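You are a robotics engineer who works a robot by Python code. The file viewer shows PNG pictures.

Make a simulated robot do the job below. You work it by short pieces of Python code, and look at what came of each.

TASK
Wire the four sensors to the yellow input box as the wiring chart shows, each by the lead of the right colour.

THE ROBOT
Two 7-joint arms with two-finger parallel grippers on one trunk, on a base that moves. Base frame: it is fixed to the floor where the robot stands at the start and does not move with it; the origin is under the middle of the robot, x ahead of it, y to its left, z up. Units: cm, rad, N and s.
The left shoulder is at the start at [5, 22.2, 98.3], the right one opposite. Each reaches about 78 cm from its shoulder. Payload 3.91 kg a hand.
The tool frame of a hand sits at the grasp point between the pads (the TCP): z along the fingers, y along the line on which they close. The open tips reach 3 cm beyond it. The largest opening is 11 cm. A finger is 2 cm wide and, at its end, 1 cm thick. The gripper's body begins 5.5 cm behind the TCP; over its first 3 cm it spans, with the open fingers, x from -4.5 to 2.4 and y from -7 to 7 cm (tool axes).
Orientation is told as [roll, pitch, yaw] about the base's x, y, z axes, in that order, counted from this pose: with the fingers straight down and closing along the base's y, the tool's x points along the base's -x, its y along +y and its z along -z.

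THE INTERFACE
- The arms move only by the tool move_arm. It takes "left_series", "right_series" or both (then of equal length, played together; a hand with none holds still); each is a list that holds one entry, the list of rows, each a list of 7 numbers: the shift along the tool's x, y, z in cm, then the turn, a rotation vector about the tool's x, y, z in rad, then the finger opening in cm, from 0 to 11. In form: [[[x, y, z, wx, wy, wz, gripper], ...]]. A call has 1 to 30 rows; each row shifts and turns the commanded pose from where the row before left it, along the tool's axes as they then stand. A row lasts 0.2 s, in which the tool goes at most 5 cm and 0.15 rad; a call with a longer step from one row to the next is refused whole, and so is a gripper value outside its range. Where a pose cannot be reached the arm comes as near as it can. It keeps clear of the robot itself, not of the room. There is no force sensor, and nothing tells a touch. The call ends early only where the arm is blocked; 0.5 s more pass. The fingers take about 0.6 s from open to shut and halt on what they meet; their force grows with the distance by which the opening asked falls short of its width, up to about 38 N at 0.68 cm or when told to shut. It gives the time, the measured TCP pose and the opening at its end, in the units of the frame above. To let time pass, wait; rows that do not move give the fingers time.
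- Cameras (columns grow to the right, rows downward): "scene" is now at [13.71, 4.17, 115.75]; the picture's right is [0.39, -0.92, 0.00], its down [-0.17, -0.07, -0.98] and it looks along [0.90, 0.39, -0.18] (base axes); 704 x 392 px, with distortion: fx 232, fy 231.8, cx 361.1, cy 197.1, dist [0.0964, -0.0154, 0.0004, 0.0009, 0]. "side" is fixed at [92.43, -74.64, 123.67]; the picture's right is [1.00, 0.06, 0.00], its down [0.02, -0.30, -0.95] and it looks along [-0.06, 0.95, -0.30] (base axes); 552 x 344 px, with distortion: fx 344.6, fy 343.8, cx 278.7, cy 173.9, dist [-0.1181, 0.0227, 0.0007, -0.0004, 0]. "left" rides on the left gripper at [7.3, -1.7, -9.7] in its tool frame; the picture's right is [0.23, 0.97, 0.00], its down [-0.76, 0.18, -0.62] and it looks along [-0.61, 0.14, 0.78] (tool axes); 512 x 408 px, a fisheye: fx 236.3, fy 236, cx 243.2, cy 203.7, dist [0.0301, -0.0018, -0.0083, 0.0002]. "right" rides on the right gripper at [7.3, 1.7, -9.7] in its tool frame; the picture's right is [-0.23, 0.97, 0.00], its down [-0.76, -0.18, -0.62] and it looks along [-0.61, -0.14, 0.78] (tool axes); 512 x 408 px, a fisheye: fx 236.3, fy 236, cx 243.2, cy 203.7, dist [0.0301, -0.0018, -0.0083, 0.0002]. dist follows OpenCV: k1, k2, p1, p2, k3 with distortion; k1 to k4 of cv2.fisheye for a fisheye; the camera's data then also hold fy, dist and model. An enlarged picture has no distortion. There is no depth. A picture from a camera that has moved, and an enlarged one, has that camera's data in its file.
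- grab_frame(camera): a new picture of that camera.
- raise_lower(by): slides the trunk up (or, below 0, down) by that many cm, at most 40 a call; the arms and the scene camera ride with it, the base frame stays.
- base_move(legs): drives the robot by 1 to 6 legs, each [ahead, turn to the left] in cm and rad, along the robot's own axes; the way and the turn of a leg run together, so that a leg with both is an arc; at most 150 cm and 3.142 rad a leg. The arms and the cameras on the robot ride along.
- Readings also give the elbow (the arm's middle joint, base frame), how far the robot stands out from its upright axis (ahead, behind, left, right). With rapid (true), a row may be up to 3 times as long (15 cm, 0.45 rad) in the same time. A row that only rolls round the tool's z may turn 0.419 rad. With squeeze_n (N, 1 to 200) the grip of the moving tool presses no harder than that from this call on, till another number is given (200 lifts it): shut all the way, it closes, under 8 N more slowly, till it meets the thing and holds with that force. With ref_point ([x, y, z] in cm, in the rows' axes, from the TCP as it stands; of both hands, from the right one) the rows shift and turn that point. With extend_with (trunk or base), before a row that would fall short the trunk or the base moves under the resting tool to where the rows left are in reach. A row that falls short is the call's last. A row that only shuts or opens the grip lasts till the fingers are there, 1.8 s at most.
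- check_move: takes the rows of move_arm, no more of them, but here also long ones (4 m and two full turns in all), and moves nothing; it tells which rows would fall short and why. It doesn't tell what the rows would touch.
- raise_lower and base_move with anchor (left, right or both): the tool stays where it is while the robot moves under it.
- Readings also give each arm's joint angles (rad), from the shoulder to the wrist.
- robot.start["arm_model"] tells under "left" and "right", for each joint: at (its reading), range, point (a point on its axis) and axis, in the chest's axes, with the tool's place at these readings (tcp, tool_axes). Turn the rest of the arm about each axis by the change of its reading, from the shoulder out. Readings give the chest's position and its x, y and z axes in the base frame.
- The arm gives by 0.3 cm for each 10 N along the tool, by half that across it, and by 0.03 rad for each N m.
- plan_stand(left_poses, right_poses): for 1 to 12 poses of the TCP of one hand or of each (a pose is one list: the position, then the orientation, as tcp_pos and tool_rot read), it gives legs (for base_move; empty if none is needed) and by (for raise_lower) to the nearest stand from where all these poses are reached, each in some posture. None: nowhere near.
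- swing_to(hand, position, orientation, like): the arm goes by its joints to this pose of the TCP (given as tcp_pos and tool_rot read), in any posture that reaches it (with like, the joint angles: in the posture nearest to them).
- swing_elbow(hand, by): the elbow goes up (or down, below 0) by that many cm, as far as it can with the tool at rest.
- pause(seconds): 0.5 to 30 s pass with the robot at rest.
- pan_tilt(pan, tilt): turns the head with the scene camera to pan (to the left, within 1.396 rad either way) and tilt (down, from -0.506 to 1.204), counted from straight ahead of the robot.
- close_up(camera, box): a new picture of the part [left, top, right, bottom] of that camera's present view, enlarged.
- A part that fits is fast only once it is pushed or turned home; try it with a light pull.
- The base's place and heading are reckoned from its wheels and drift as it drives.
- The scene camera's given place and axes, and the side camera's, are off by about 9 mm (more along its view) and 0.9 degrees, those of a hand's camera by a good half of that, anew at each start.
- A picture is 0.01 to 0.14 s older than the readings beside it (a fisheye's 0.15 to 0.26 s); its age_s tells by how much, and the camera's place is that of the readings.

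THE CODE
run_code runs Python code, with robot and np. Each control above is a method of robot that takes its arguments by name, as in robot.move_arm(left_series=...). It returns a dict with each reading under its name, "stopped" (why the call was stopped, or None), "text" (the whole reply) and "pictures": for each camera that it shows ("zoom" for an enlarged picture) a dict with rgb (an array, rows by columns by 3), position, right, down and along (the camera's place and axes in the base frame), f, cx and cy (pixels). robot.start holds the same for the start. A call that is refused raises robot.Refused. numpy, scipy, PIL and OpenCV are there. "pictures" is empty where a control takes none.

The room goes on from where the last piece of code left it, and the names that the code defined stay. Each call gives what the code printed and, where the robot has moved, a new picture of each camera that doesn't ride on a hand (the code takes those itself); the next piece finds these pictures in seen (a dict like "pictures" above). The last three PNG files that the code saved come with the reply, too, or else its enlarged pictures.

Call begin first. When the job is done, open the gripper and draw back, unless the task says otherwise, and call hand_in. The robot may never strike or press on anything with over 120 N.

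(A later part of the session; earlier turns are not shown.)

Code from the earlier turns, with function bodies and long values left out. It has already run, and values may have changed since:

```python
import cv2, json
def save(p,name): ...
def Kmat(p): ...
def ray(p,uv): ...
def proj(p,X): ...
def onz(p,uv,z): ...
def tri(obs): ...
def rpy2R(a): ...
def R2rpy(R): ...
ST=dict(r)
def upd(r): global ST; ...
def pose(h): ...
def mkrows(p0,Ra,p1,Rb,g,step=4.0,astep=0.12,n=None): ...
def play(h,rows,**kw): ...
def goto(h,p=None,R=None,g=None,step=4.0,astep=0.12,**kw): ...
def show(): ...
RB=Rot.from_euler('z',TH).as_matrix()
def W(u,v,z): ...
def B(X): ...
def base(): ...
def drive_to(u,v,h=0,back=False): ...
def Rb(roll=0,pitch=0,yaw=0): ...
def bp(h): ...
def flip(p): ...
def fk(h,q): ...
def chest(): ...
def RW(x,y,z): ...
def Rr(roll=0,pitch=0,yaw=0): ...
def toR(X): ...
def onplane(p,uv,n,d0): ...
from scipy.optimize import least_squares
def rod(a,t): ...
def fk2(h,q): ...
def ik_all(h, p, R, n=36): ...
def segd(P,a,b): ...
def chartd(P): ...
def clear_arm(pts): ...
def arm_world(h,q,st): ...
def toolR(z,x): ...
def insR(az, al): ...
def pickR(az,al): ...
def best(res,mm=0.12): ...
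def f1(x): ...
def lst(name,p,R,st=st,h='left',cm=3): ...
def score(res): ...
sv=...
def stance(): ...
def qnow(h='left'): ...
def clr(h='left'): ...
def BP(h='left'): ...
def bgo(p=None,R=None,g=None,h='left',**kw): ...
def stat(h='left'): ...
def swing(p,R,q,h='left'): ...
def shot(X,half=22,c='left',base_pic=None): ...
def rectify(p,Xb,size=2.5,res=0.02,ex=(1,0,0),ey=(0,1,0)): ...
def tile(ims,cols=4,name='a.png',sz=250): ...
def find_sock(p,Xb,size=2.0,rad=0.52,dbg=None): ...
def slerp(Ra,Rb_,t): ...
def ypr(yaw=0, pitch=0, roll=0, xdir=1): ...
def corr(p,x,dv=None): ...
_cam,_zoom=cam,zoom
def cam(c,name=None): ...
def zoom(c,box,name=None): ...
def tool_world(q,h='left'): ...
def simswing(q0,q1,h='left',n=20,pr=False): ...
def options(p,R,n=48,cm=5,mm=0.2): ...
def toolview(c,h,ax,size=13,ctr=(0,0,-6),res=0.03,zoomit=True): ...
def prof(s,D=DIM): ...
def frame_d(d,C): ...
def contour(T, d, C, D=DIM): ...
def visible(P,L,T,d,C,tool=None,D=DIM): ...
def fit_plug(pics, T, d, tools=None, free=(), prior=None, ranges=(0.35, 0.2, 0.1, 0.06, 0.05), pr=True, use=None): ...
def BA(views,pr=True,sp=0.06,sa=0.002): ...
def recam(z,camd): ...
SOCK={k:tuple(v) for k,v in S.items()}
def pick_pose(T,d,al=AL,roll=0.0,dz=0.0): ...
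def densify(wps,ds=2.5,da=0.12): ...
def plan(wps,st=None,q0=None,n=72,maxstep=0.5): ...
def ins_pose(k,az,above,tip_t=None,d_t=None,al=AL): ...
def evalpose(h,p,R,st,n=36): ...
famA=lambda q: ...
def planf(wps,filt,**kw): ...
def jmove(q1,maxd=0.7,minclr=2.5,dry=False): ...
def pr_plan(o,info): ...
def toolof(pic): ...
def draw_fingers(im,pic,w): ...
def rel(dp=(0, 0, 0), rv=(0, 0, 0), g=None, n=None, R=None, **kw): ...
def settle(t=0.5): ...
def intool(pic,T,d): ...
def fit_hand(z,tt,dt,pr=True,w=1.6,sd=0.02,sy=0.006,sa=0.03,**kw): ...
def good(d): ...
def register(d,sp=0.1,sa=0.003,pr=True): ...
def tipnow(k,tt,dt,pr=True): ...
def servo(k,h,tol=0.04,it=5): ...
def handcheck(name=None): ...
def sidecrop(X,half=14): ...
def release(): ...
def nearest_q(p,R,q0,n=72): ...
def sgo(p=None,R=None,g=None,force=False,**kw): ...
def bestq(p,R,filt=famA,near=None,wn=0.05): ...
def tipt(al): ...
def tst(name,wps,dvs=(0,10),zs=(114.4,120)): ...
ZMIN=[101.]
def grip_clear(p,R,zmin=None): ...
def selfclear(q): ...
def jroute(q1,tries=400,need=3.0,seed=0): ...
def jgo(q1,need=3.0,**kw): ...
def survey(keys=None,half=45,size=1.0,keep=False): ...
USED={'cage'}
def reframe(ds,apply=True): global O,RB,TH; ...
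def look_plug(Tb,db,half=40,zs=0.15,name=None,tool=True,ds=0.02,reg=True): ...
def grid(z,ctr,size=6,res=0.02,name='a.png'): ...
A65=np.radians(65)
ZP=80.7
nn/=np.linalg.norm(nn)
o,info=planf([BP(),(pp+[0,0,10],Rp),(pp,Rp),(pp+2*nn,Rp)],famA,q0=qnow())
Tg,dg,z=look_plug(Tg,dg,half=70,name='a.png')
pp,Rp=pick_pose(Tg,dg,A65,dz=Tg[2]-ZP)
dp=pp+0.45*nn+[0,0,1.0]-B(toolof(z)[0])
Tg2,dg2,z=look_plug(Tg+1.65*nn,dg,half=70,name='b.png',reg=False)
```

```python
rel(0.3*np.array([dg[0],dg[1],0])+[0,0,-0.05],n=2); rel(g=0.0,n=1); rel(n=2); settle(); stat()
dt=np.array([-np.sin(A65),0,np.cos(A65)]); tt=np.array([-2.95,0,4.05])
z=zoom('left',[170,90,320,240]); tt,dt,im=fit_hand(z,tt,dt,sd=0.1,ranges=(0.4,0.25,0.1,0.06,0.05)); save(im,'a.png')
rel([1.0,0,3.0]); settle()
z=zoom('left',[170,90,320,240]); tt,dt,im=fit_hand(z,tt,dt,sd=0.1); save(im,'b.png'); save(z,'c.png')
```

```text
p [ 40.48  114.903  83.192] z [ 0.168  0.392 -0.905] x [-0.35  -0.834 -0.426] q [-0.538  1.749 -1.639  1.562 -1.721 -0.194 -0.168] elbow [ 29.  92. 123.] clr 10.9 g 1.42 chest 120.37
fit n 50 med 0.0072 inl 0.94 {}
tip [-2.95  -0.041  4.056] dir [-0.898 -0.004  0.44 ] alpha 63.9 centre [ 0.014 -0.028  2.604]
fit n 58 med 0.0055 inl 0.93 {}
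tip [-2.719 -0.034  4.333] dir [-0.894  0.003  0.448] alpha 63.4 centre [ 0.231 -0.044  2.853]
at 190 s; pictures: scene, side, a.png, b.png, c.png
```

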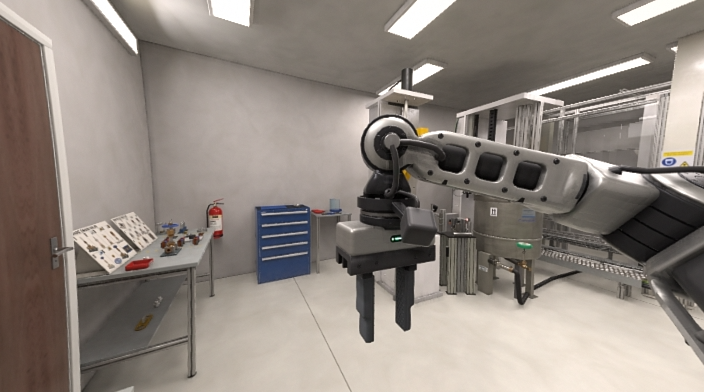

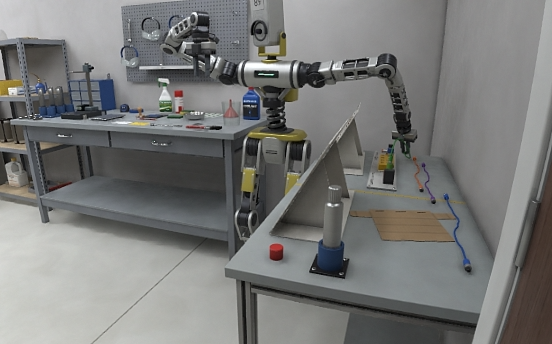

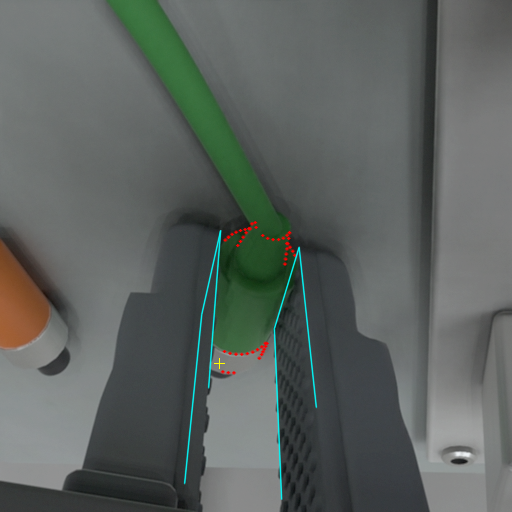

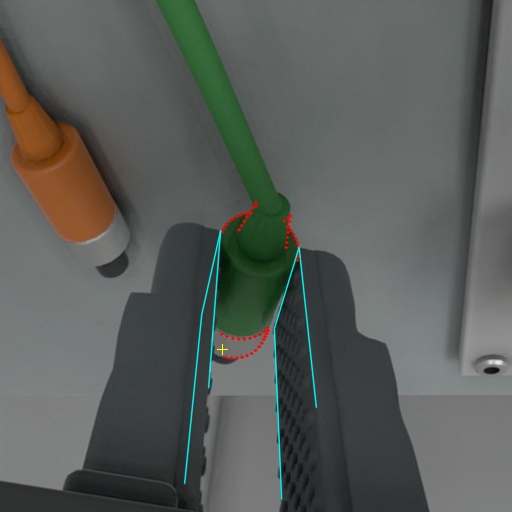

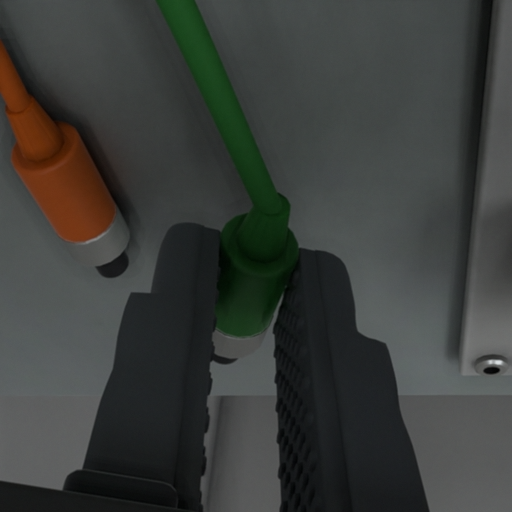

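```python
stat(); settle(2.0); stat()
z2_=zoom('left',[170,90,320,240]); t2,d2_,im=fit_hand(z2_,tt,dt,sd=0.3); save(im,'a.png')
zoom('side',[365,125,457,183],'b.png');
```

```text
p [ 41.669 114.912  86.112] z [ 0.166  0.392 -0.905] x [-0.35  -0.834 -0.426] q [-0.604  1.815 -1.642  1.581 -1.848 -0.274 -0.03 ] elbow [ 29.  90. 125.] clr 11.8 g 1.42 chest 120.37
p [ 41.662 114.9    86.102] z [ 0.165  0.389 -0.906] x [-0.351 -0.836 -0.422] q [-0.604  1.815 -1.642  1.581 -1.847 -0.274 -0.03 ] elbow [ 29.  90. 125.] clr 11.8 g 1.42 chest 120.37
fit n 57 med 0.0051 inl 1.0 {}
tip [-2.996  0.005  4.569] dir [-0.92   0.     0.393] alpha 66.9 centre [0.038 0.003 3.272]
at 192 s; pictures: scene, side, a.png, b.png
```

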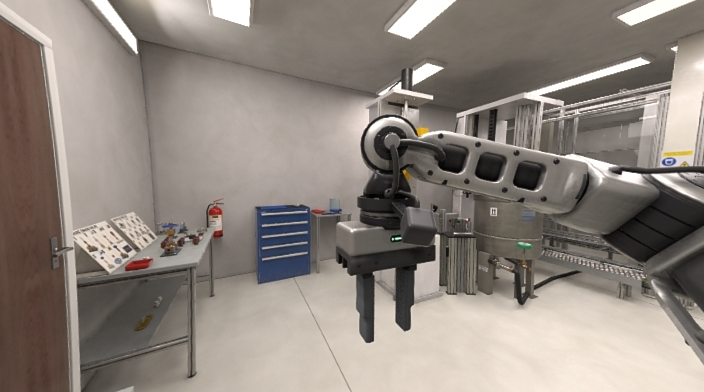

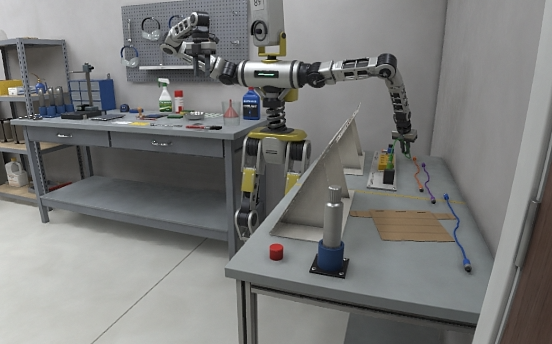

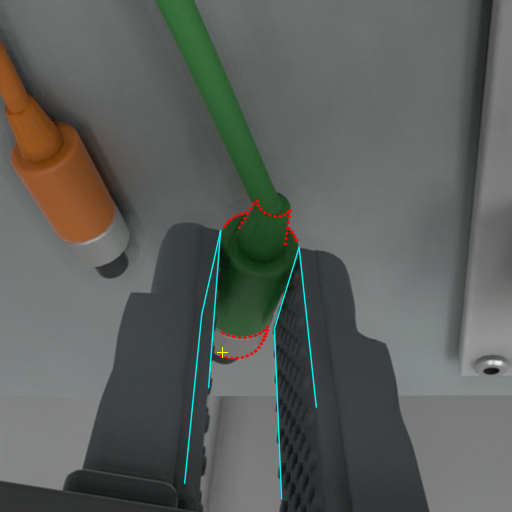

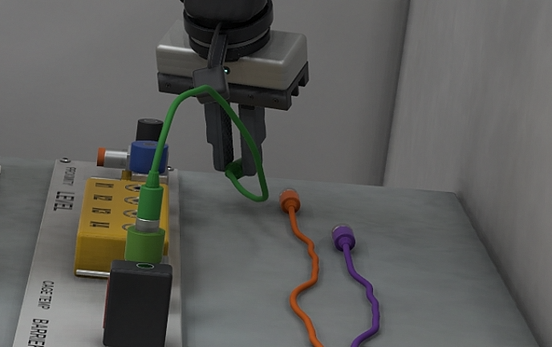

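```python
ims=[]
def snap(): 
    z=zoom('left',[205,120,285,200]); ims.append(np.clip(255*(z['rgb']/255.)**0.6,0,255).astype(np.uint8)); print(BP()[0],ST['left_grip_width'],B(toolof(z)[0])); return z
snap()
rel([0,0,-2.5]); settle(); snap()
rel(g=2.0,n=1); rel(n=3); settle(); snap()
rel([0,0,-0.6],n=3); settle(); zo=snap()
rel(g=0.0,n=1); rel(n=3); settle(); snap()
rel([0,0,0.5],n=3); settle(); snap()
rel([0,0,1.0],n=3); settle(); snap()
rel([0,0,2.0],n=3); settle(); zf=snap()
tile(ims,4,sz=340)
```

```text
[ 41.662 114.9    86.102] 1.42 [ 41.702 114.805  86.096]
[ 41.543 114.92   83.732] 1.42 [ 41.673 114.874  83.522]
[ 41.543 114.92   83.732] 2.01 [ 41.663 114.871  83.522]
[ 41.507 114.9    83.072] 2.01 [ 41.569 114.842  83.016]
[ 41.47  114.921  83.072] 1.42 [ 41.533 114.861  83.02 ]
[ 41.407 114.925  83.472] 1.42 [ 41.578 114.932  83.415]
[ 41.626 114.994  84.412] 1.42 [ 41.623 114.872  84.486]
[ 41.485 114.904  86.462] 1.42 [ 41.682 114.81   86.499]
at 203 s; pictures: scene, side, a.png
```

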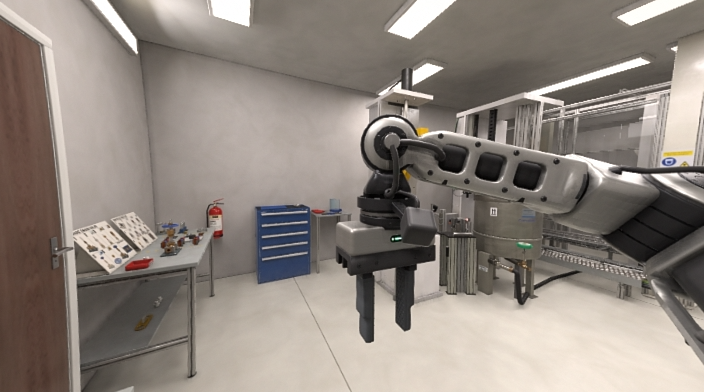

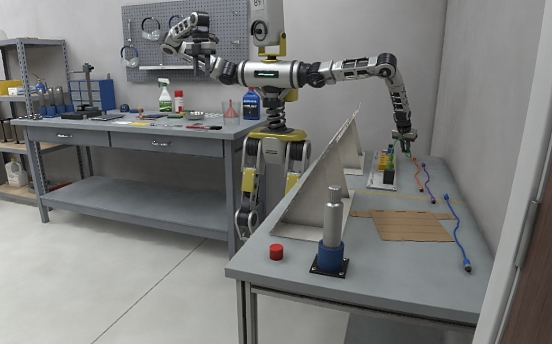

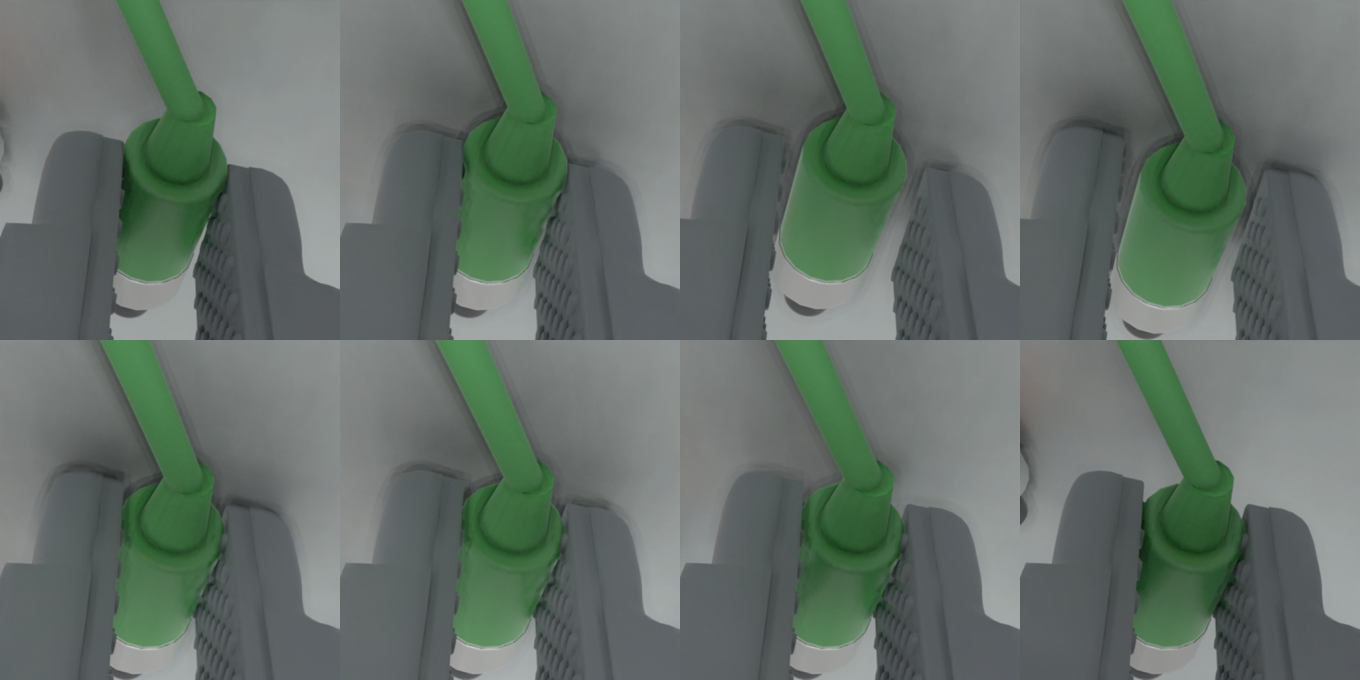

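```python
p_,R_=toolof(zo); T,dd,D,im=fit_plug([zo],p_+R_@[-2.95,0.1,4.0],R_@np.array([-np.sin(A65),0,np.cos(A65)]),tools=[(p_,R_,2.0)],prior=lambda T,d:[(T[2]-80.62)/0.1,d[2]/0.003]); print(B(T),intool(zo,T,dd)); save(im[0],'a.png')
tt0,dt0=intool(zo,T,dd); tt0[1]=0; dt0[1]=0; dt0/=np.linalg.norm(dt0)
z=zoom('left',[170,90,320,240]); tt,dt,im=fit_hand(z,tt0,dt0,sa=0.01); save(im,'b.png')
al=np.arctan2(-dt[0],dt[2])
for az in(-np.pi/2,-np.pi/2-0.35):
    pi_,Ri=ins_pose('X4',az,-1.1,tt,al=al)
    o2,info=planf([(pi_+[0,0,12],Ri),(pi_,Ri)],lambda q:famA(q) and q[5]<0); pr_plan(o2,info)
    o,info=planf([BP(),(BP()[0]+[1,-3,10],BP()[1]),(pi_+[6,8,12],Ri),(pi_+[0,0,6],Ri),(pi_,Ri)],famA,q0=qnow()); pr_plan(o,info)
```

```text
fit n 84 med 0.0065 inl 0.95 {}
[ 43.319 118.934  80.68 ] (array([-3.035, -0.017,  4.007]), array([-0.905, -0.001,  0.426]))
fit n 57 med 0.0075 inl 0.93 {}
tip [-3.04  -0.028  4.022] dir [-0.904 -0.001  0.428] alpha 64.6 centre [-0.058 -0.025  2.608]
(0.1, 'clr', 7.2, 'margin', 0.39)
   [34.2 90.8 99.8] [ 0.21  2.11 -2.16  1.85 -1.86 -1.49  0.19] 9.2 0.4
   [34.2 90.8 92.6] [ 0.15  1.84 -2.17  1.71 -1.7  -1.57  0.09] 8.0 0.39
   [34.2 90.8 87.8] [ 0.1   1.66 -2.16  1.59 -1.6  -1.61  0.06] 7.2 0.4
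(2.75, 'clr', 7.2, 'margin', 0.07)
   [ 41.5 114.9  86.5] [-0.66  1.83 -1.6   1.61 -1.77 -0.28 -0.1 ] 11.9 0.49
   [ 41.  103.5  98.6] [ 0.54  2.3  -2.31  1.5  -2.49 -1.07  0.53] 16.4 0.25
   [34.2 90.8 87.8] [ 0.1   1.66 -2.16  1.59 -1.6  -1.61  0.06] 7.2 0.4
(0.13, 'clr', 8.7, 'margin', 0.34)
   [35.  90.7 99.8] [ 0.17  2.03 -2.1   1.58 -2.11 -1.63  0.24] 12.5 0.38
   [35.  90.7 92.6] [ 0.12  1.78 -2.12  1.44 -1.97 -1.65  0.15] 11.2 0.36
   [35.  90.7 87.8] [ 0.14  1.61 -2.19  1.31 -1.87 -1.67  0.13] 8.7 0.34
(3.25, 'clr', 8.7, 'margin', 0.09)
   [ 41.5 114.9  86.5] [-0.66  1.83 -1.6   1.61 -1.77 -0.28 -0.1 ] 11.9 0.49
   [ 41.5 103.4  98.6] [ 0.55  2.2  -2.32  1.32 -2.63 -1.25  0.51] 16.4 0.24
   [35.  90.7 87.8] [ 0.14  1.61 -2.19  1.31 -1.87 -1.67  0.13] 8.7 0.34
at 203 s; pictures: a.png, b.png
```

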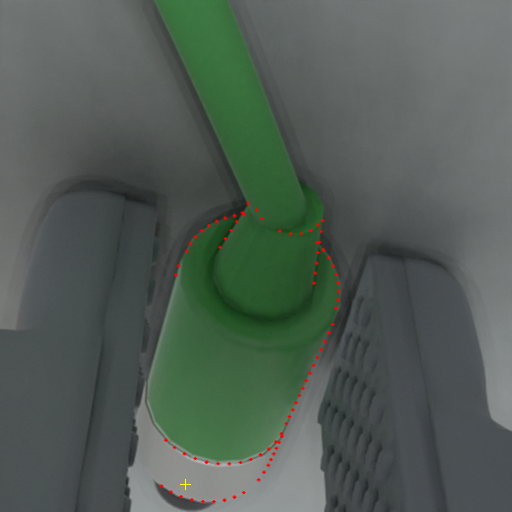

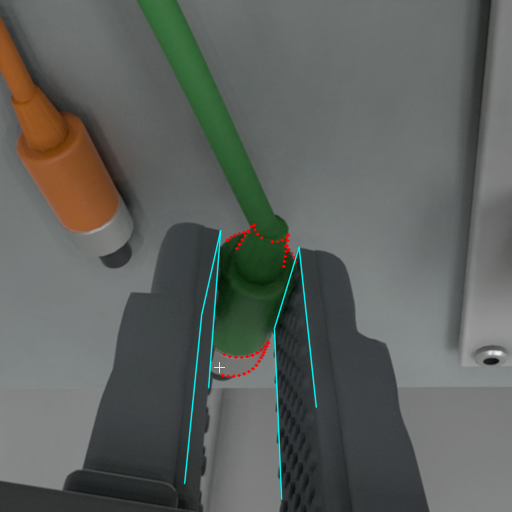

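```python
sgo(BP()[0]+[1,-4,10]); stat()
AZ=-np.pi/2-0.15
pi_,Ri=ins_pose('X4',AZ,-1.1,tt,al=al)
o2,info=planf([(pi_+[1,3,11],Ri),(pi_+[0,0,5],Ri),(pi_,Ri)],lambda q:famA(q) and q[5]<0); pr_plan(o2,info)
ZMIN[0]=90; jmove(o2[0][2],dry=True); zoom('side',[340,90,480,210],'a.png');
```

```text
p [ 42.775 110.954  96.362] z [ 0.165  0.392 -0.905] x [-0.349 -0.835 -0.425] q [-0.775  2.114 -1.66   1.728 -2.025 -0.496  0.19 ] elbow [ 26.  84. 130.] clr 14.9 g 1.42 chest 120.37
(0.15, 'clr', 8.6, 'margin', 0.28)
   [35.5 93.8 98.8] [ 0.24  1.99 -2.28  1.62 -1.94 -1.66  0.2 ] 11.5 0.28
   [34.5 90.8 92.8] [ 0.15  1.82 -2.16  1.6  -1.82 -1.6   0.12] 9.5 0.4
   [34.5 90.8 87.8] [ 0.15  1.64 -2.2   1.47 -1.72 -1.63  0.1 ] 8.6 0.36
0.0 tcp [ 43. 111.  96.] elb [ 27.  84. 130.] wr [ 40. 104. 114.] 6.3
0.08 tcp [ 42. 110.  96.] elb [ 27.  85. 131.] wr [ 40. 104. 114.] 5.4
0.15 tcp [ 42. 108.  95.] elb [ 27.  86. 131.] wr [ 40. 105. 114.] 4.8
0.23 tcp [ 41. 107.  95.] elb [ 27.  87. 132.] wr [ 40. 106. 113.] 4.4
0.31 tcp [ 40. 105.  94.] elb [ 27.  88. 132.] wr [ 40. 106. 113.] 4.1
0.38 tcp [ 40. 104.  94.] elb [ 27.  89. 132.] wr [ 40. 107. 113.] 3.9
0.46 tcp [ 39. 102.  94.] elb [ 28.  90. 132.] wr [ 40. 108. 112.] 3.9
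0.54 tcp [ 39. 101.  94.] elb [ 28.  92. 132.] wr [ 39. 108. 112.] 4.1
0.62 tcp [38. 99. 95.] elb [ 28.  93. 132.] wr [ 39. 109. 111.] 4.6
0.69 tcp [37. 98. 95.] elb [ 28.  94. 132.] wr [ 39. 109. 110.] 5.2
0.77 tcp [37. 97. 96.] elb [ 28.  95. 132.] wr [ 39. 110. 110.] 6.1
0.85 tcp [36. 96. 97.] elb [ 28.  96. 131.] wr [ 39. 110. 109.] 7.1
0.92 tcp [36. 95. 98.] elb [ 28.  96. 131.] wr [ 38. 111. 108.] 8.3
1.0 tcp [36. 94. 99.] elb [ 28.  97. 130.] wr [ 38. 111. 107.] 8.2
at 205 s; pictures: scene, side, a.png
```

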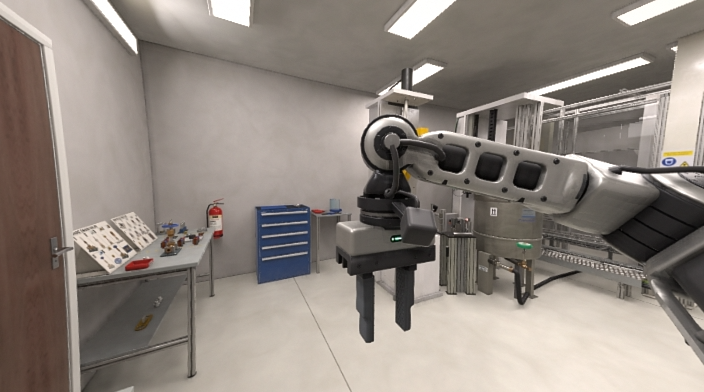

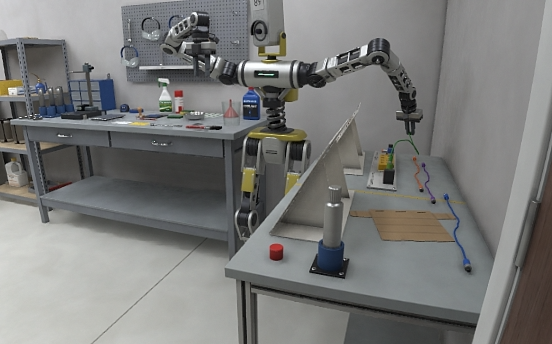

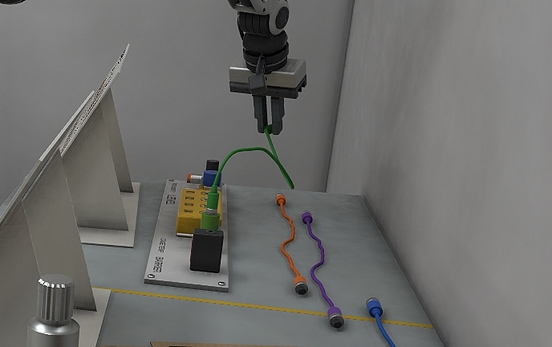

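```python
jmove((qnow()+o2[0][2])/2); zoom('side',[340,100,460,200],'a.png')
jmove(o2[0][2]); settle(); zoom('side',[340,100,460,200],'b.png'); cam('left','c.png'); handcheck();
```

```text
p [ 38.819 101.71   94.272] z [-0.033 -0.333 -0.942] x [-0.225 -0.916  0.332] q [-0.29   2.037 -1.972  1.649 -1.977 -1.101  0.206] elbow [ 27.  91. 132.] clr 14.4 g 1.42 chest 120.38
p [35.49  93.835 98.782] z [-0.135 -0.893 -0.43 ] x [-0.061 -0.426  0.903] q [ 0.195  1.972 -2.276  1.602 -1.922 -1.691  0.211] elbow [ 28.  96. 130.] clr 11.9 g 1.42 chest 120.18
fit n 58 med 0.0069 inl 0.93 {}
tip [-3.057 -0.035  3.996] dir [-0.908 -0.003  0.419] alpha 65.2 centre [-0.061 -0.025  2.614]
at 208 s; pictures: scene, side, a.png, b.png, c.png
```

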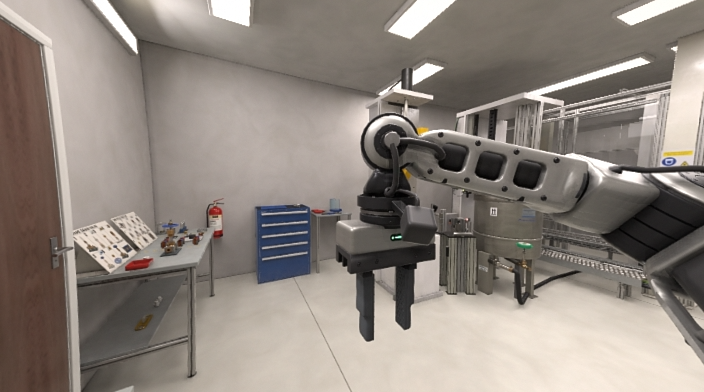

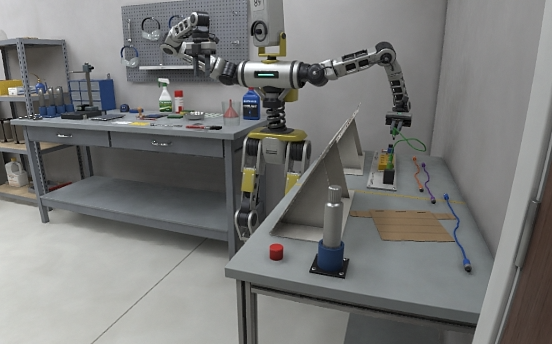

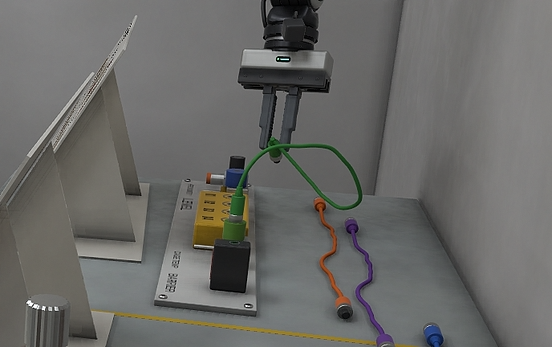

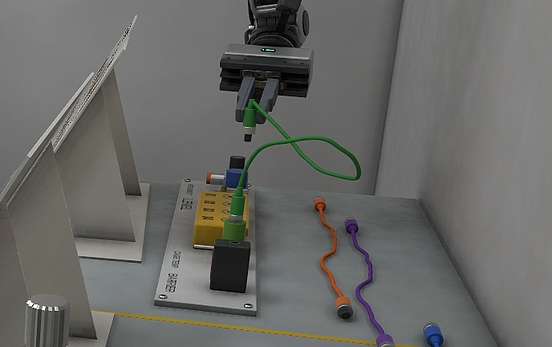

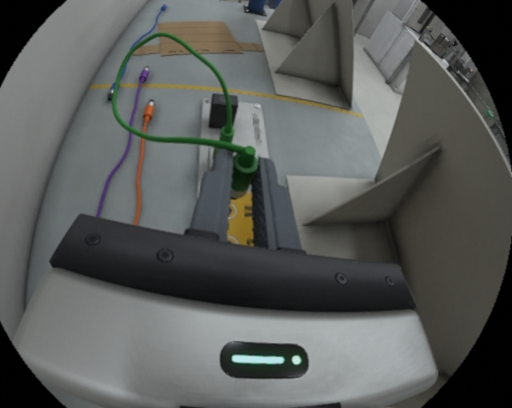

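```python
sgo(pi_+[0,0,5],Ri); stat()
e,dd,d=tipnow('X4',tt,dt); zoom('left',[170,80,330,240],'a.png')
rel(np.array([2.6,0,1.2])-e); e,dd,d=tipnow('X4',tt,dt); zoom('left',[170,80,330,240],'b.png'); print({k:np.round(v[1:4],3) for k,v in d['det'].items()})
zoom('side',[360,130,452,188],'c.png');
```

```text
p [34.499 90.742 92.732] z [-0.134 -0.894 -0.427] x [-0.064 -0.422  0.904] q [ 0.236  1.838 -2.224  1.59  -1.848 -1.581  0.14 ] elbow [ 29.  96. 126.] clr 9.8 g 1.42 chest 120.18
reg [] [0. 0. 0.] [0. 0. 0.] rms None
tip-socket [ 0.035 -0.102  3.839] dir [ 0.001 -0.001 -1.   ]
reg ['bar'] [ 0.05 -0.03 -0.  ] [-0.1 -0.2  1.1] rms 0.05
tip-socket [ 2.667 -0.099  1.424] dir [ 0.    -0.003 -1.   ]
{'bar': array([0.457, 0.487, 0.003]), 'X4': array([0.111, 0.472, 0.058]), 'X3': array([0.119, 0.485, 0.033]), 'X2': array([0.02 , 0.469, 0.042]), 'X1': array([0.064, 0.476, 0.047])}
at 212 s; pictures: scene, side, a.png, b.png, c.png
```

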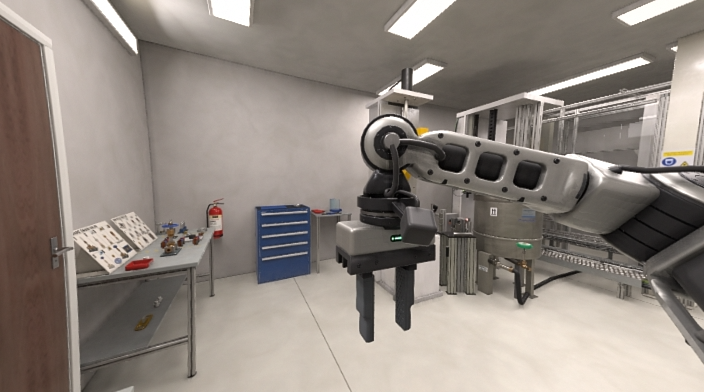

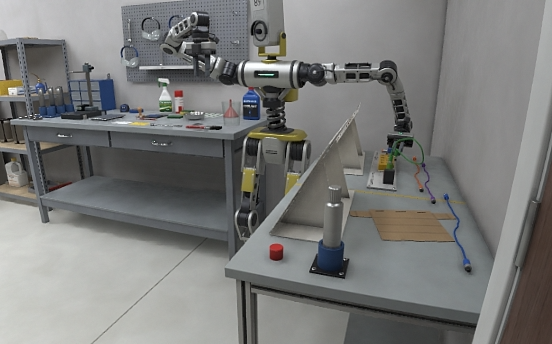

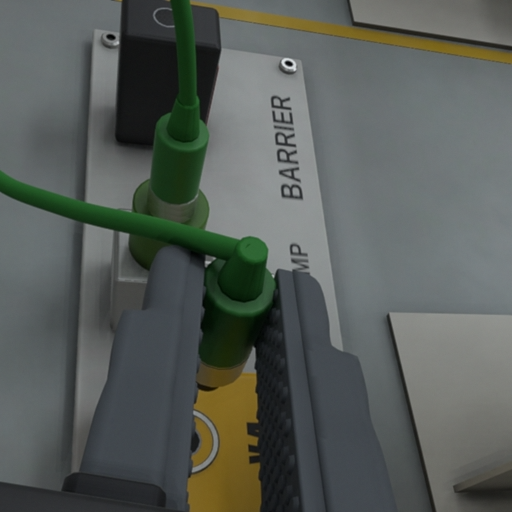

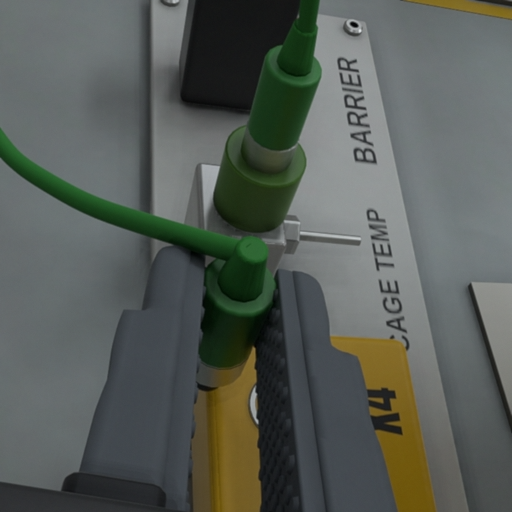

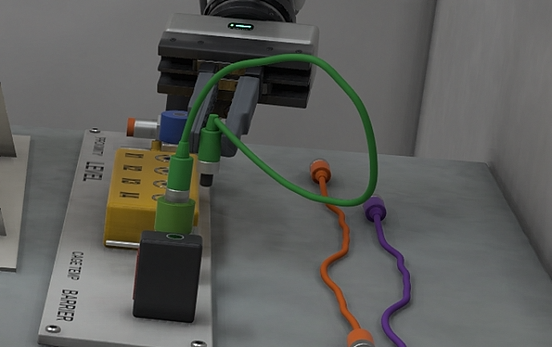

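```python
rel(np.array([0.75,-1.3,1.2])-e); e,dd,d=tipnow('X4',tt,dt); zoom('left',[190,120,300,230],'a.png'); print({k:np.round(v[1:4],3) for k,v in d['det'].items()})
def overlay(k,cm,name,box=[195,130,275,210]):
    z=recam(zoom('left',box),cm); im=np.clip(255*(z['rgb']/255.)**0.7,0,255).astype(np.uint8)
    th=np.linspace(0,2*np.pi,36,endpoint=False)
    for r_ in (0.5,1.13) if k[0]=='X' else (0.5,):
        for q in proj(z,[W(*(np.array(SOCK[k])+[r_*np.cos(t),r_*np.sin(t),0])) for t in th]): cv2.circle(im,(int(round(q[0]*8)),int(round(q[1]*8))),8,(255,0,0),-1,cv2.LINE_AA,3)
    if name: save(im,name)
    return im
if 'X4' in good(d):
    rel(np.array([0,0,0.4])-e); e,dd,d=tipnow('X4',tt,dt); overlay('X4',d['cam'],'b.png'); zoom('side',[360,130,452,188],'c.png')
```

```text
reg ['bar', 'X4'] [-0.12 -0.04  0.04] [-0.5  0.6 -1.6] rms 0.07
tip-socket [ 0.748 -1.256  1.273] dir [ 0.001 -0.003 -1.   ]
{'bar': array([0.575, 0.486, 0.004]), 'X4': array([0.951, 0.5  , 0.004]), 'X3': array([-0.006,  0.473,  0.032]), 'X2': array([0.011, 0.471, 0.036]), 'X1': array([0.011, 0.457, 0.053])}
reg ['bar'] [ 0.01 -0.05  0.07] [-1.4  0.3  0.4] rms 0.07
tip-socket [0.046 0.092 0.37 ] dir [ 0.002 -0.003 -1.   ]
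at 215 s; pictures: scene, side, a.png, b.png, c.png
```

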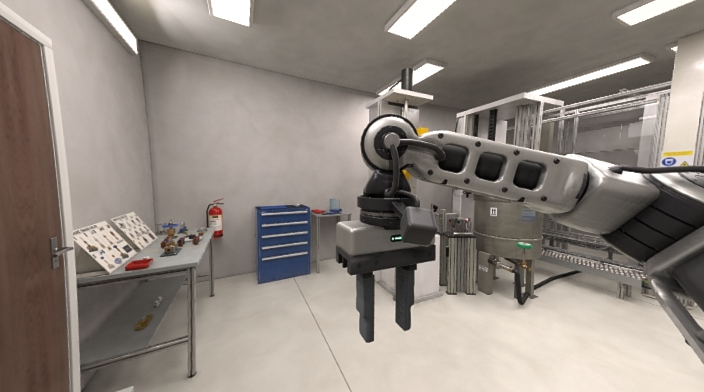

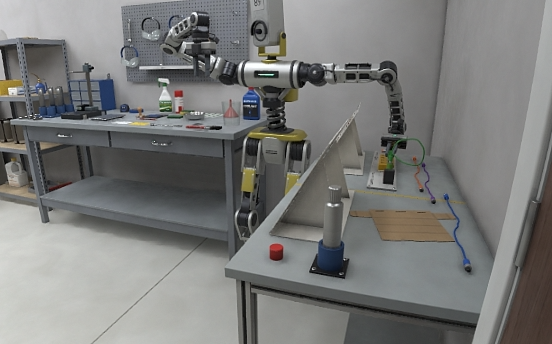

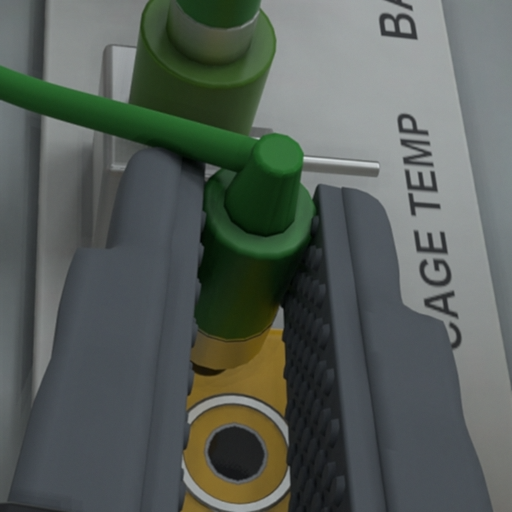

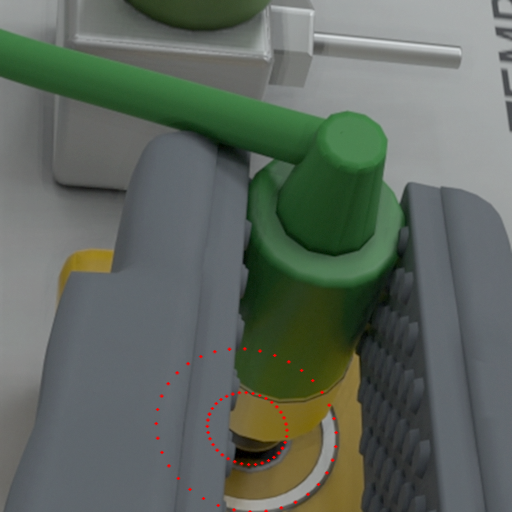

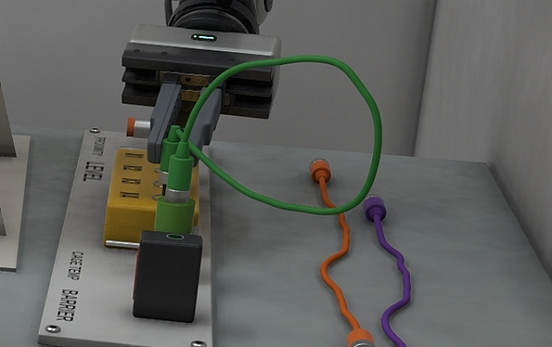

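```python
def tip_read(k): 
    p,R=BP(); return p+R@tt-np.array(SOCK[k])
def push(k,e0,maxlag=0.95,name='a.png'):
    R=BP()[1]; hz=R[:,2]*[1,1,0]; hz/=np.linalg.norm(hz); cmd=e0[2]; lat=0; ims=[]; last=None; bias=e0-tip_read(k)
    steps=[cmd+0.35]+[0.35]*2+[0.25]*7; lag=0
    for i,s in enumerate(steps):
        want=0.33*max(0,lag+ (0.1 if i>1 else 0)); rel(hz*(want-lat)+[0,0,-s],n=3); lat=want; cmd-=s
        e,dd,d=tipnow(k,tt,dt,pr=False); er=tip_read(k)+bias; zz=(2*e[2]+er[2])/3; lag=zz-cmd
        z=zoom('left',[170,80,330,240]); t2,d2,_=fit_hand(z,tt,dt,pr=False)
        print('cmd %.2f depth %.2f lag %.2f'%(cmd,zz,lag),e.round(2),er.round(2),'slip',(t2-tt).round(2),list(good(d))); ims.append(overlay(k,d['cam'],None))
        if i==0 and lag>0.25: print('met the rim'); break
        if np.linalg.norm(t2-tt)>0.3: print('slipped'); break
        if zz<-1.0 and last is not None and last<-1.0 and zz-last>-0.08 and lag>0.35: print('home'); break
        if lag>maxlag: print('max lag'); break
        last=zz
    tile(ims,4,name,300); return hz,lat,lag
rel([-e[0]*0.8,-e[1]*0.8,0]); e,dd,d=tipnow('X4',tt,dt)
hz,lat,lag=push('X4',e)
```

```text
reg ['bar'] [-0.07 -0.02  0.08] [-1.4  0.5 -1.1] rms 0.09
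tip-socket [ 0.034 -0.087  0.322] dir [ 0.001 -0.004 -1.   ]
cmd -0.35 depth -0.19 lag 0.16 [ 0.05 -0.1  -0.25] [ 0.14  0.03 -0.07] slip [-0.02 -0.01 -0.03] ['bar']
cmd -0.70 depth -0.45 lag 0.25 [ 0.05  0.01 -0.45] [-0.1   0.04 -0.45] slip [-0.01 -0.   -0.02] ['bar']
cmd -1.05 depth -0.55 lag 0.50 [ 0.03 -0.01 -0.6 ] [-0.01  0.03 -0.46] slip [-0.01  0.01 -0.02] ['bar']
cmd -1.30 depth -0.90 lag 0.40 [ 0.05  0.08 -0.91] [ 0.02  0.04 -0.88] slip [-0.1   0.09 -0.17] ['bar']
cmd -1.55 depth -0.97 lag 0.58 [ 0.06 -0.01 -0.97] [-0.06 -0.06 -0.96] slip [-0.09  0.1  -0.15] ['bar']
cmd -1.80 depth -0.97 lag 0.83 [ 0.05  0.05 -0.97] [-0.06 -0.04 -0.97] slip [-0.09  0.1  -0.15] ['bar']
cmd -2.05 depth -0.98 lag 1.07 [ 0.03  0.   -0.99] [-0.06 -0.06 -0.98] slip [-0.09  0.1  -0.15] ['bar']
max lag
at 225 s; pictures: scene, side, a.png
```

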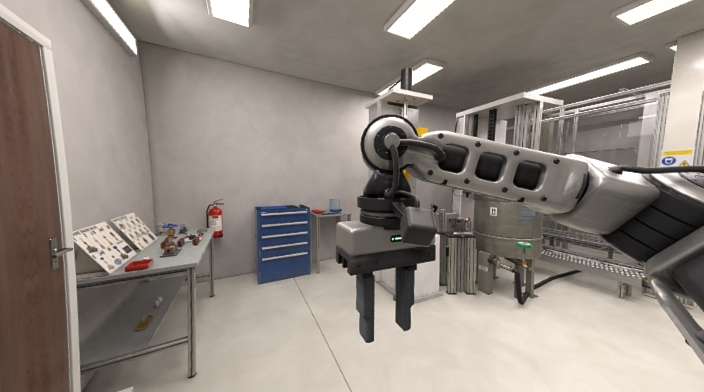

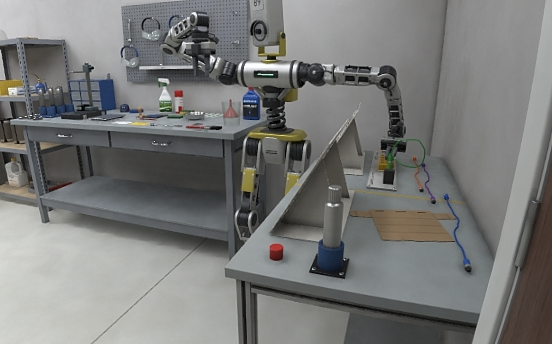

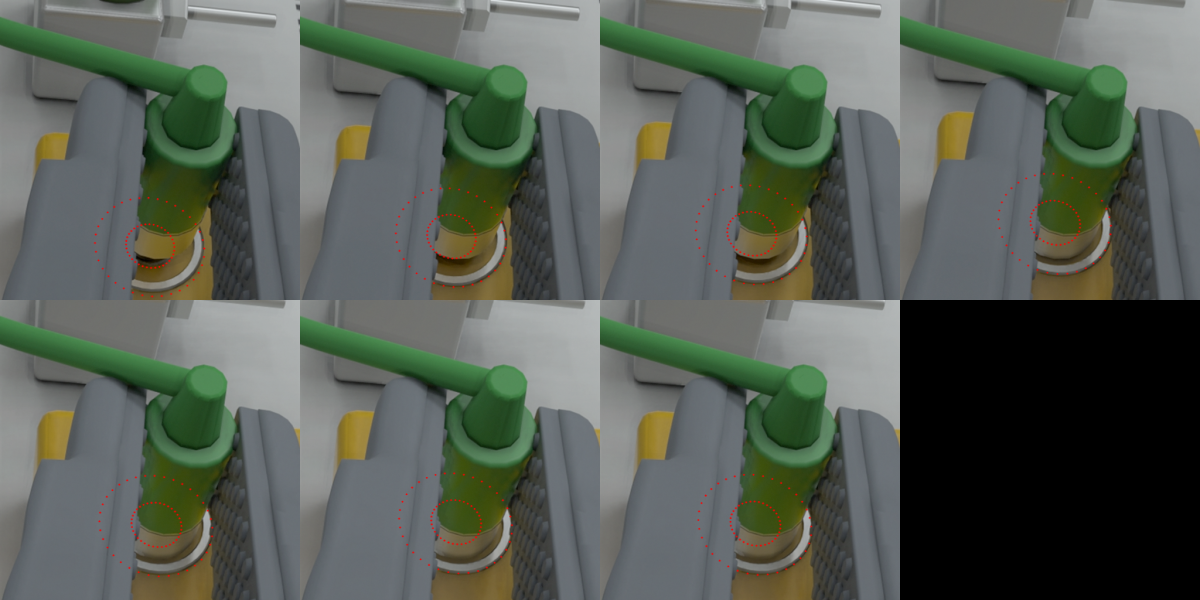

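```python
def pulltest(k,hz,lat,lag):
    rel(-hz*lat+[0,0,lag],n=3); e,_,_=tipnow(k,tt,dt,pr=False); z0=BP()[0][2]
    rel([0,0,0.2],n=2); e2,_,_=tipnow(k,tt,dt,pr=False); z1=BP()[0][2]
    rel([0,0,-0.2],n=2); print('neutral',e.round(2),'pulled',e2.round(2),'tcp rise',round(z1-z0,2))
pulltest('X4',hz,lat,lag)
rel(g=3.0,n=1); rel(n=2); settle(); zoom('left',[190,120,300,230],'a.png')
p,R=BP(); rel(-4.0*R[:,2]+[0,0,0.5]); sgo(BP()[0]+[0,0,2]); settle(); stat()
USED.add('X4'); d=survey(); cm=register(d)
def seated(k,cm,name=None):
    z=shot(W(*(np.array(SOCK[k])+[0,0,1.5])),45,base_pic=cm) or shot(W(*(np.array(SOCK[k])+[0,0,1.5])),28,base_pic=cm); z=recam(z,cm); S_=np.array(SOCK[k])
    T,dd,D,ims=fit_plug([z],W(*(S_+[0,0,-1.1])),[0,0,-1],tools=[(*toolof(z),ST['left_grip_width'])],use=(1,2,3,4,5,6,7),prior=lambda T,d:[*((B(T)-S_)[:2]/0.02),d[0]/0.02,d[1]/0.02])
    print(k,'seat',B(T)-S_,RB.T@dd)
    if name: save(ims[0],name)
    return ims[0]
tile([seated('X4',cm),seated('cage',cm)],2,'b.png',512); cam('left','c.png');
```

```text
neutral [ 0.03  0.04 -0.97] pulled [ 0.05 -0.04 -1.02] tcp rise -0.09
p [34.837 94.415 92.022] z [-0.131 -0.893 -0.431] x [-0.068 -0.426  0.902] q [ 0.126  1.709 -2.313  1.489 -1.74  -1.766  0.108] elbow [ 30.  95. 123.] clr 10.1 g 3.0 chest 120.38
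reg ['bar', 'X3'] [0.05 0.07 0.07] [-1.9  0.3  0.2] rms 0.13
fit n 114 med 0.0069 inl 0.9 {}
X4 seat [-0.018 -0.006 -1.017] [-0.002 -0.    -1.   ]
fit n 117 med 0.0073 inl 0.95 {}
cage seat [ 0.001  0.011 -1.193] [-0.011  0.019 -1.   ]
at 232 s; pictures: scene, side, a.png, b.png, c.png
```

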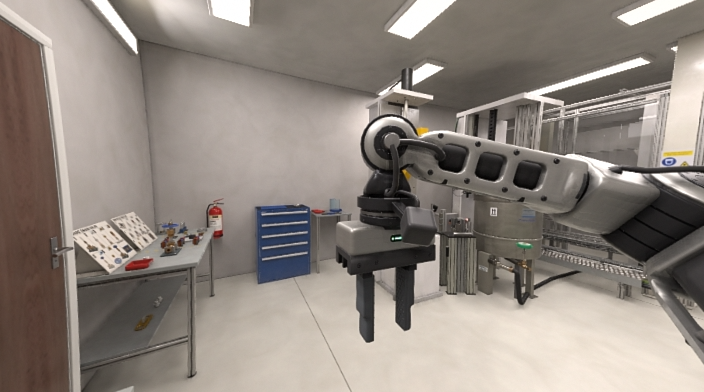

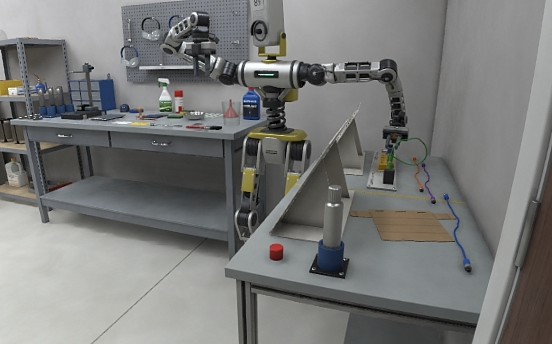

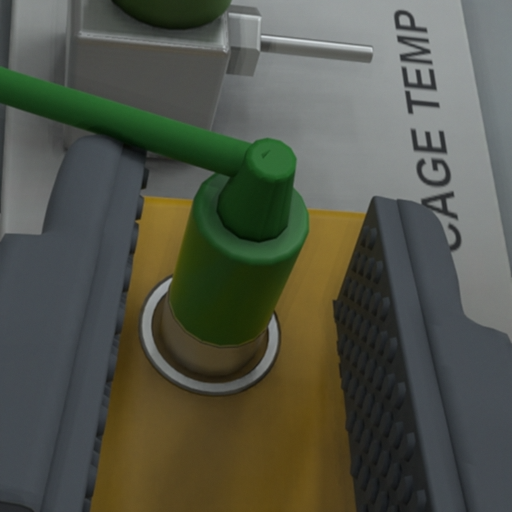

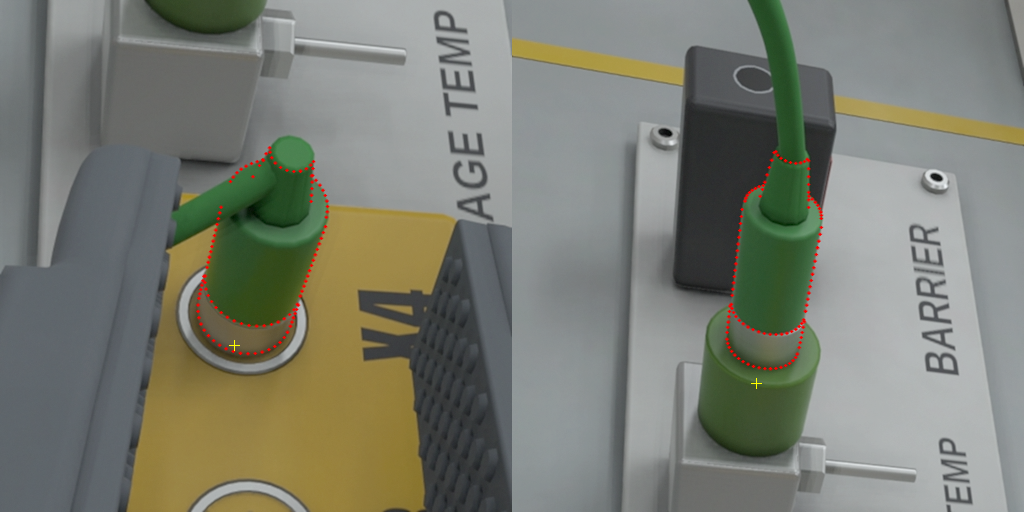

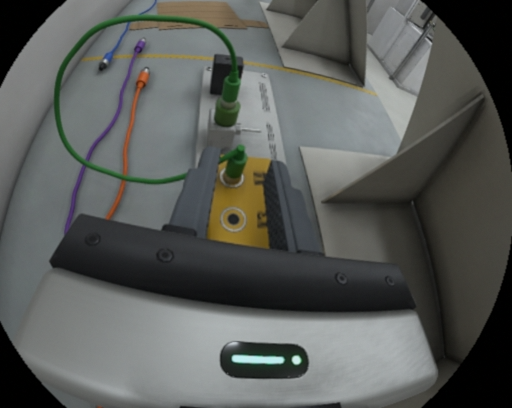

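```python
def cmask(rgb,col):
    hsv=cv2.cvtColor(rgb,cv2.COLOR_RGB2HSV); H,S_,V=[hsv[...,i].astype(int) for i in range(3)]
    lo,hi,smin={'g':(50,75,70),'o':(3,15,110),'p':(125,150,70),'b':(102,120,100)}[col]
    return (H>=lo)&(H<=hi)&(S_>smin)&(V>22)
def wide():
    settle(); d=survey(); cm=register(d,pr=False); return [recam(zoom('left',b),cm) for b in([40,0,300,250],[220,0,480,250])]
def sideview(): return _zoom('side',[352,118,472,218])
def fix_side(z,obs):
    # turn the side camera so that known points fit
    def f(x): return np.concatenate([(proj(corr(z,np.r_[x[3:],x[:3]]),W(*X))-uv)/1.0 for X,uv in obs]+[x[:3]/0.02,x[3:]/1.0])
    s=least_squares(f,np.zeros(6),x_scale=[.01,.01,.01,1,1,1]); print(s.x,s.fun[:-6].round(1)); return np.r_[s.x[3:],s.x[:3]]
sgo(BP()[0]+[3,6,8]); stat(); w1=wide()
sgo([43,104,104],insR(-np.pi/2,0.7)); stat(); w2=wide()
sv=sideview(); save(sv,'a.png'); tile([w['rgb'] for w in w2],2,'b.png',512); cam('left','c.png')
for k in SOCK: print(k,proj(sv,W(*SOCK[k])).round(1))
```

```text
Traceback (most recent call last):
  File "code68", line 13, in <module>
    sgo(BP()[0]+[3,6,8]); stat(); w1=wide()
    ~~~^^^^^^^^^^^^^^^^^
  File "code47", line 15, in sgo
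    if (x is None or x[1]<min(0.08,m0-0.01) or x[0]<2.5) and not force: raise RuntimeError('look-ahead fails at %s %s'%(pp_.round(1),x))
                                                                        ^^^^^^^^^^^^^^^^^^^^^^^^^^^^^^^^^^^^^^^^^^^^^^^^^^^^^^^^^^^^^^^^
RuntimeError: look-ahead fails at [36.8 98.4 97.4] (np.float64(11.693798675173252), np.float64(0.06032611677765276), array([ 0.173,  1.765, -2.505,  1.441, -1.76 , -1.929,  0.161]))
at 232 s; pictures: none, as the robot has not moved
```

```python
sgo([36,96,99],insR(-np.pi/2,0.9)); stat(); w1=wide()
sgo([43,100,104],insR(-np.pi/2,0.5)); stat(); w2=wide()
sv=sideview(); save(sv,'a.png'); tile([w['rgb'] for w in w2],2,'b.png',512); cam('left','c.png')
for k in SOCK: print(k,proj(sv,W(*SOCK[k])).round(1))
```

```text
p [36.122 96.066 99.062] z [ 0.    -0.783 -0.622] x [ 0.002 -0.622  0.783] q [-0.073  2.044 -2.159  1.742 -1.813 -1.562  0.241] elbow [ 27.  94. 132.] clr 11.7 g 3.0 chest 120.25
p [ 42.898 100.021 104.142] z [ 0.    -0.479 -0.878] x [-0.004 -0.878  0.479] q [-0.298  2.136 -2.107  1.508 -1.957 -1.447  0.562] elbow [ 26.  90. 134.] clr 16.4 g 3.0 chest 120.25
bar [191.7 177.2]
cage [192.4 156.2]
X4 [187.3 156. ]
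X3 [187.8 147.9]
X2 [188.2 140.3]
X1 [188.6 133. ]
lev [194.4 107.1]
prox [195.   93.7]
at 237 s; pictures: scene, side, a.png, b.png, c.png
```

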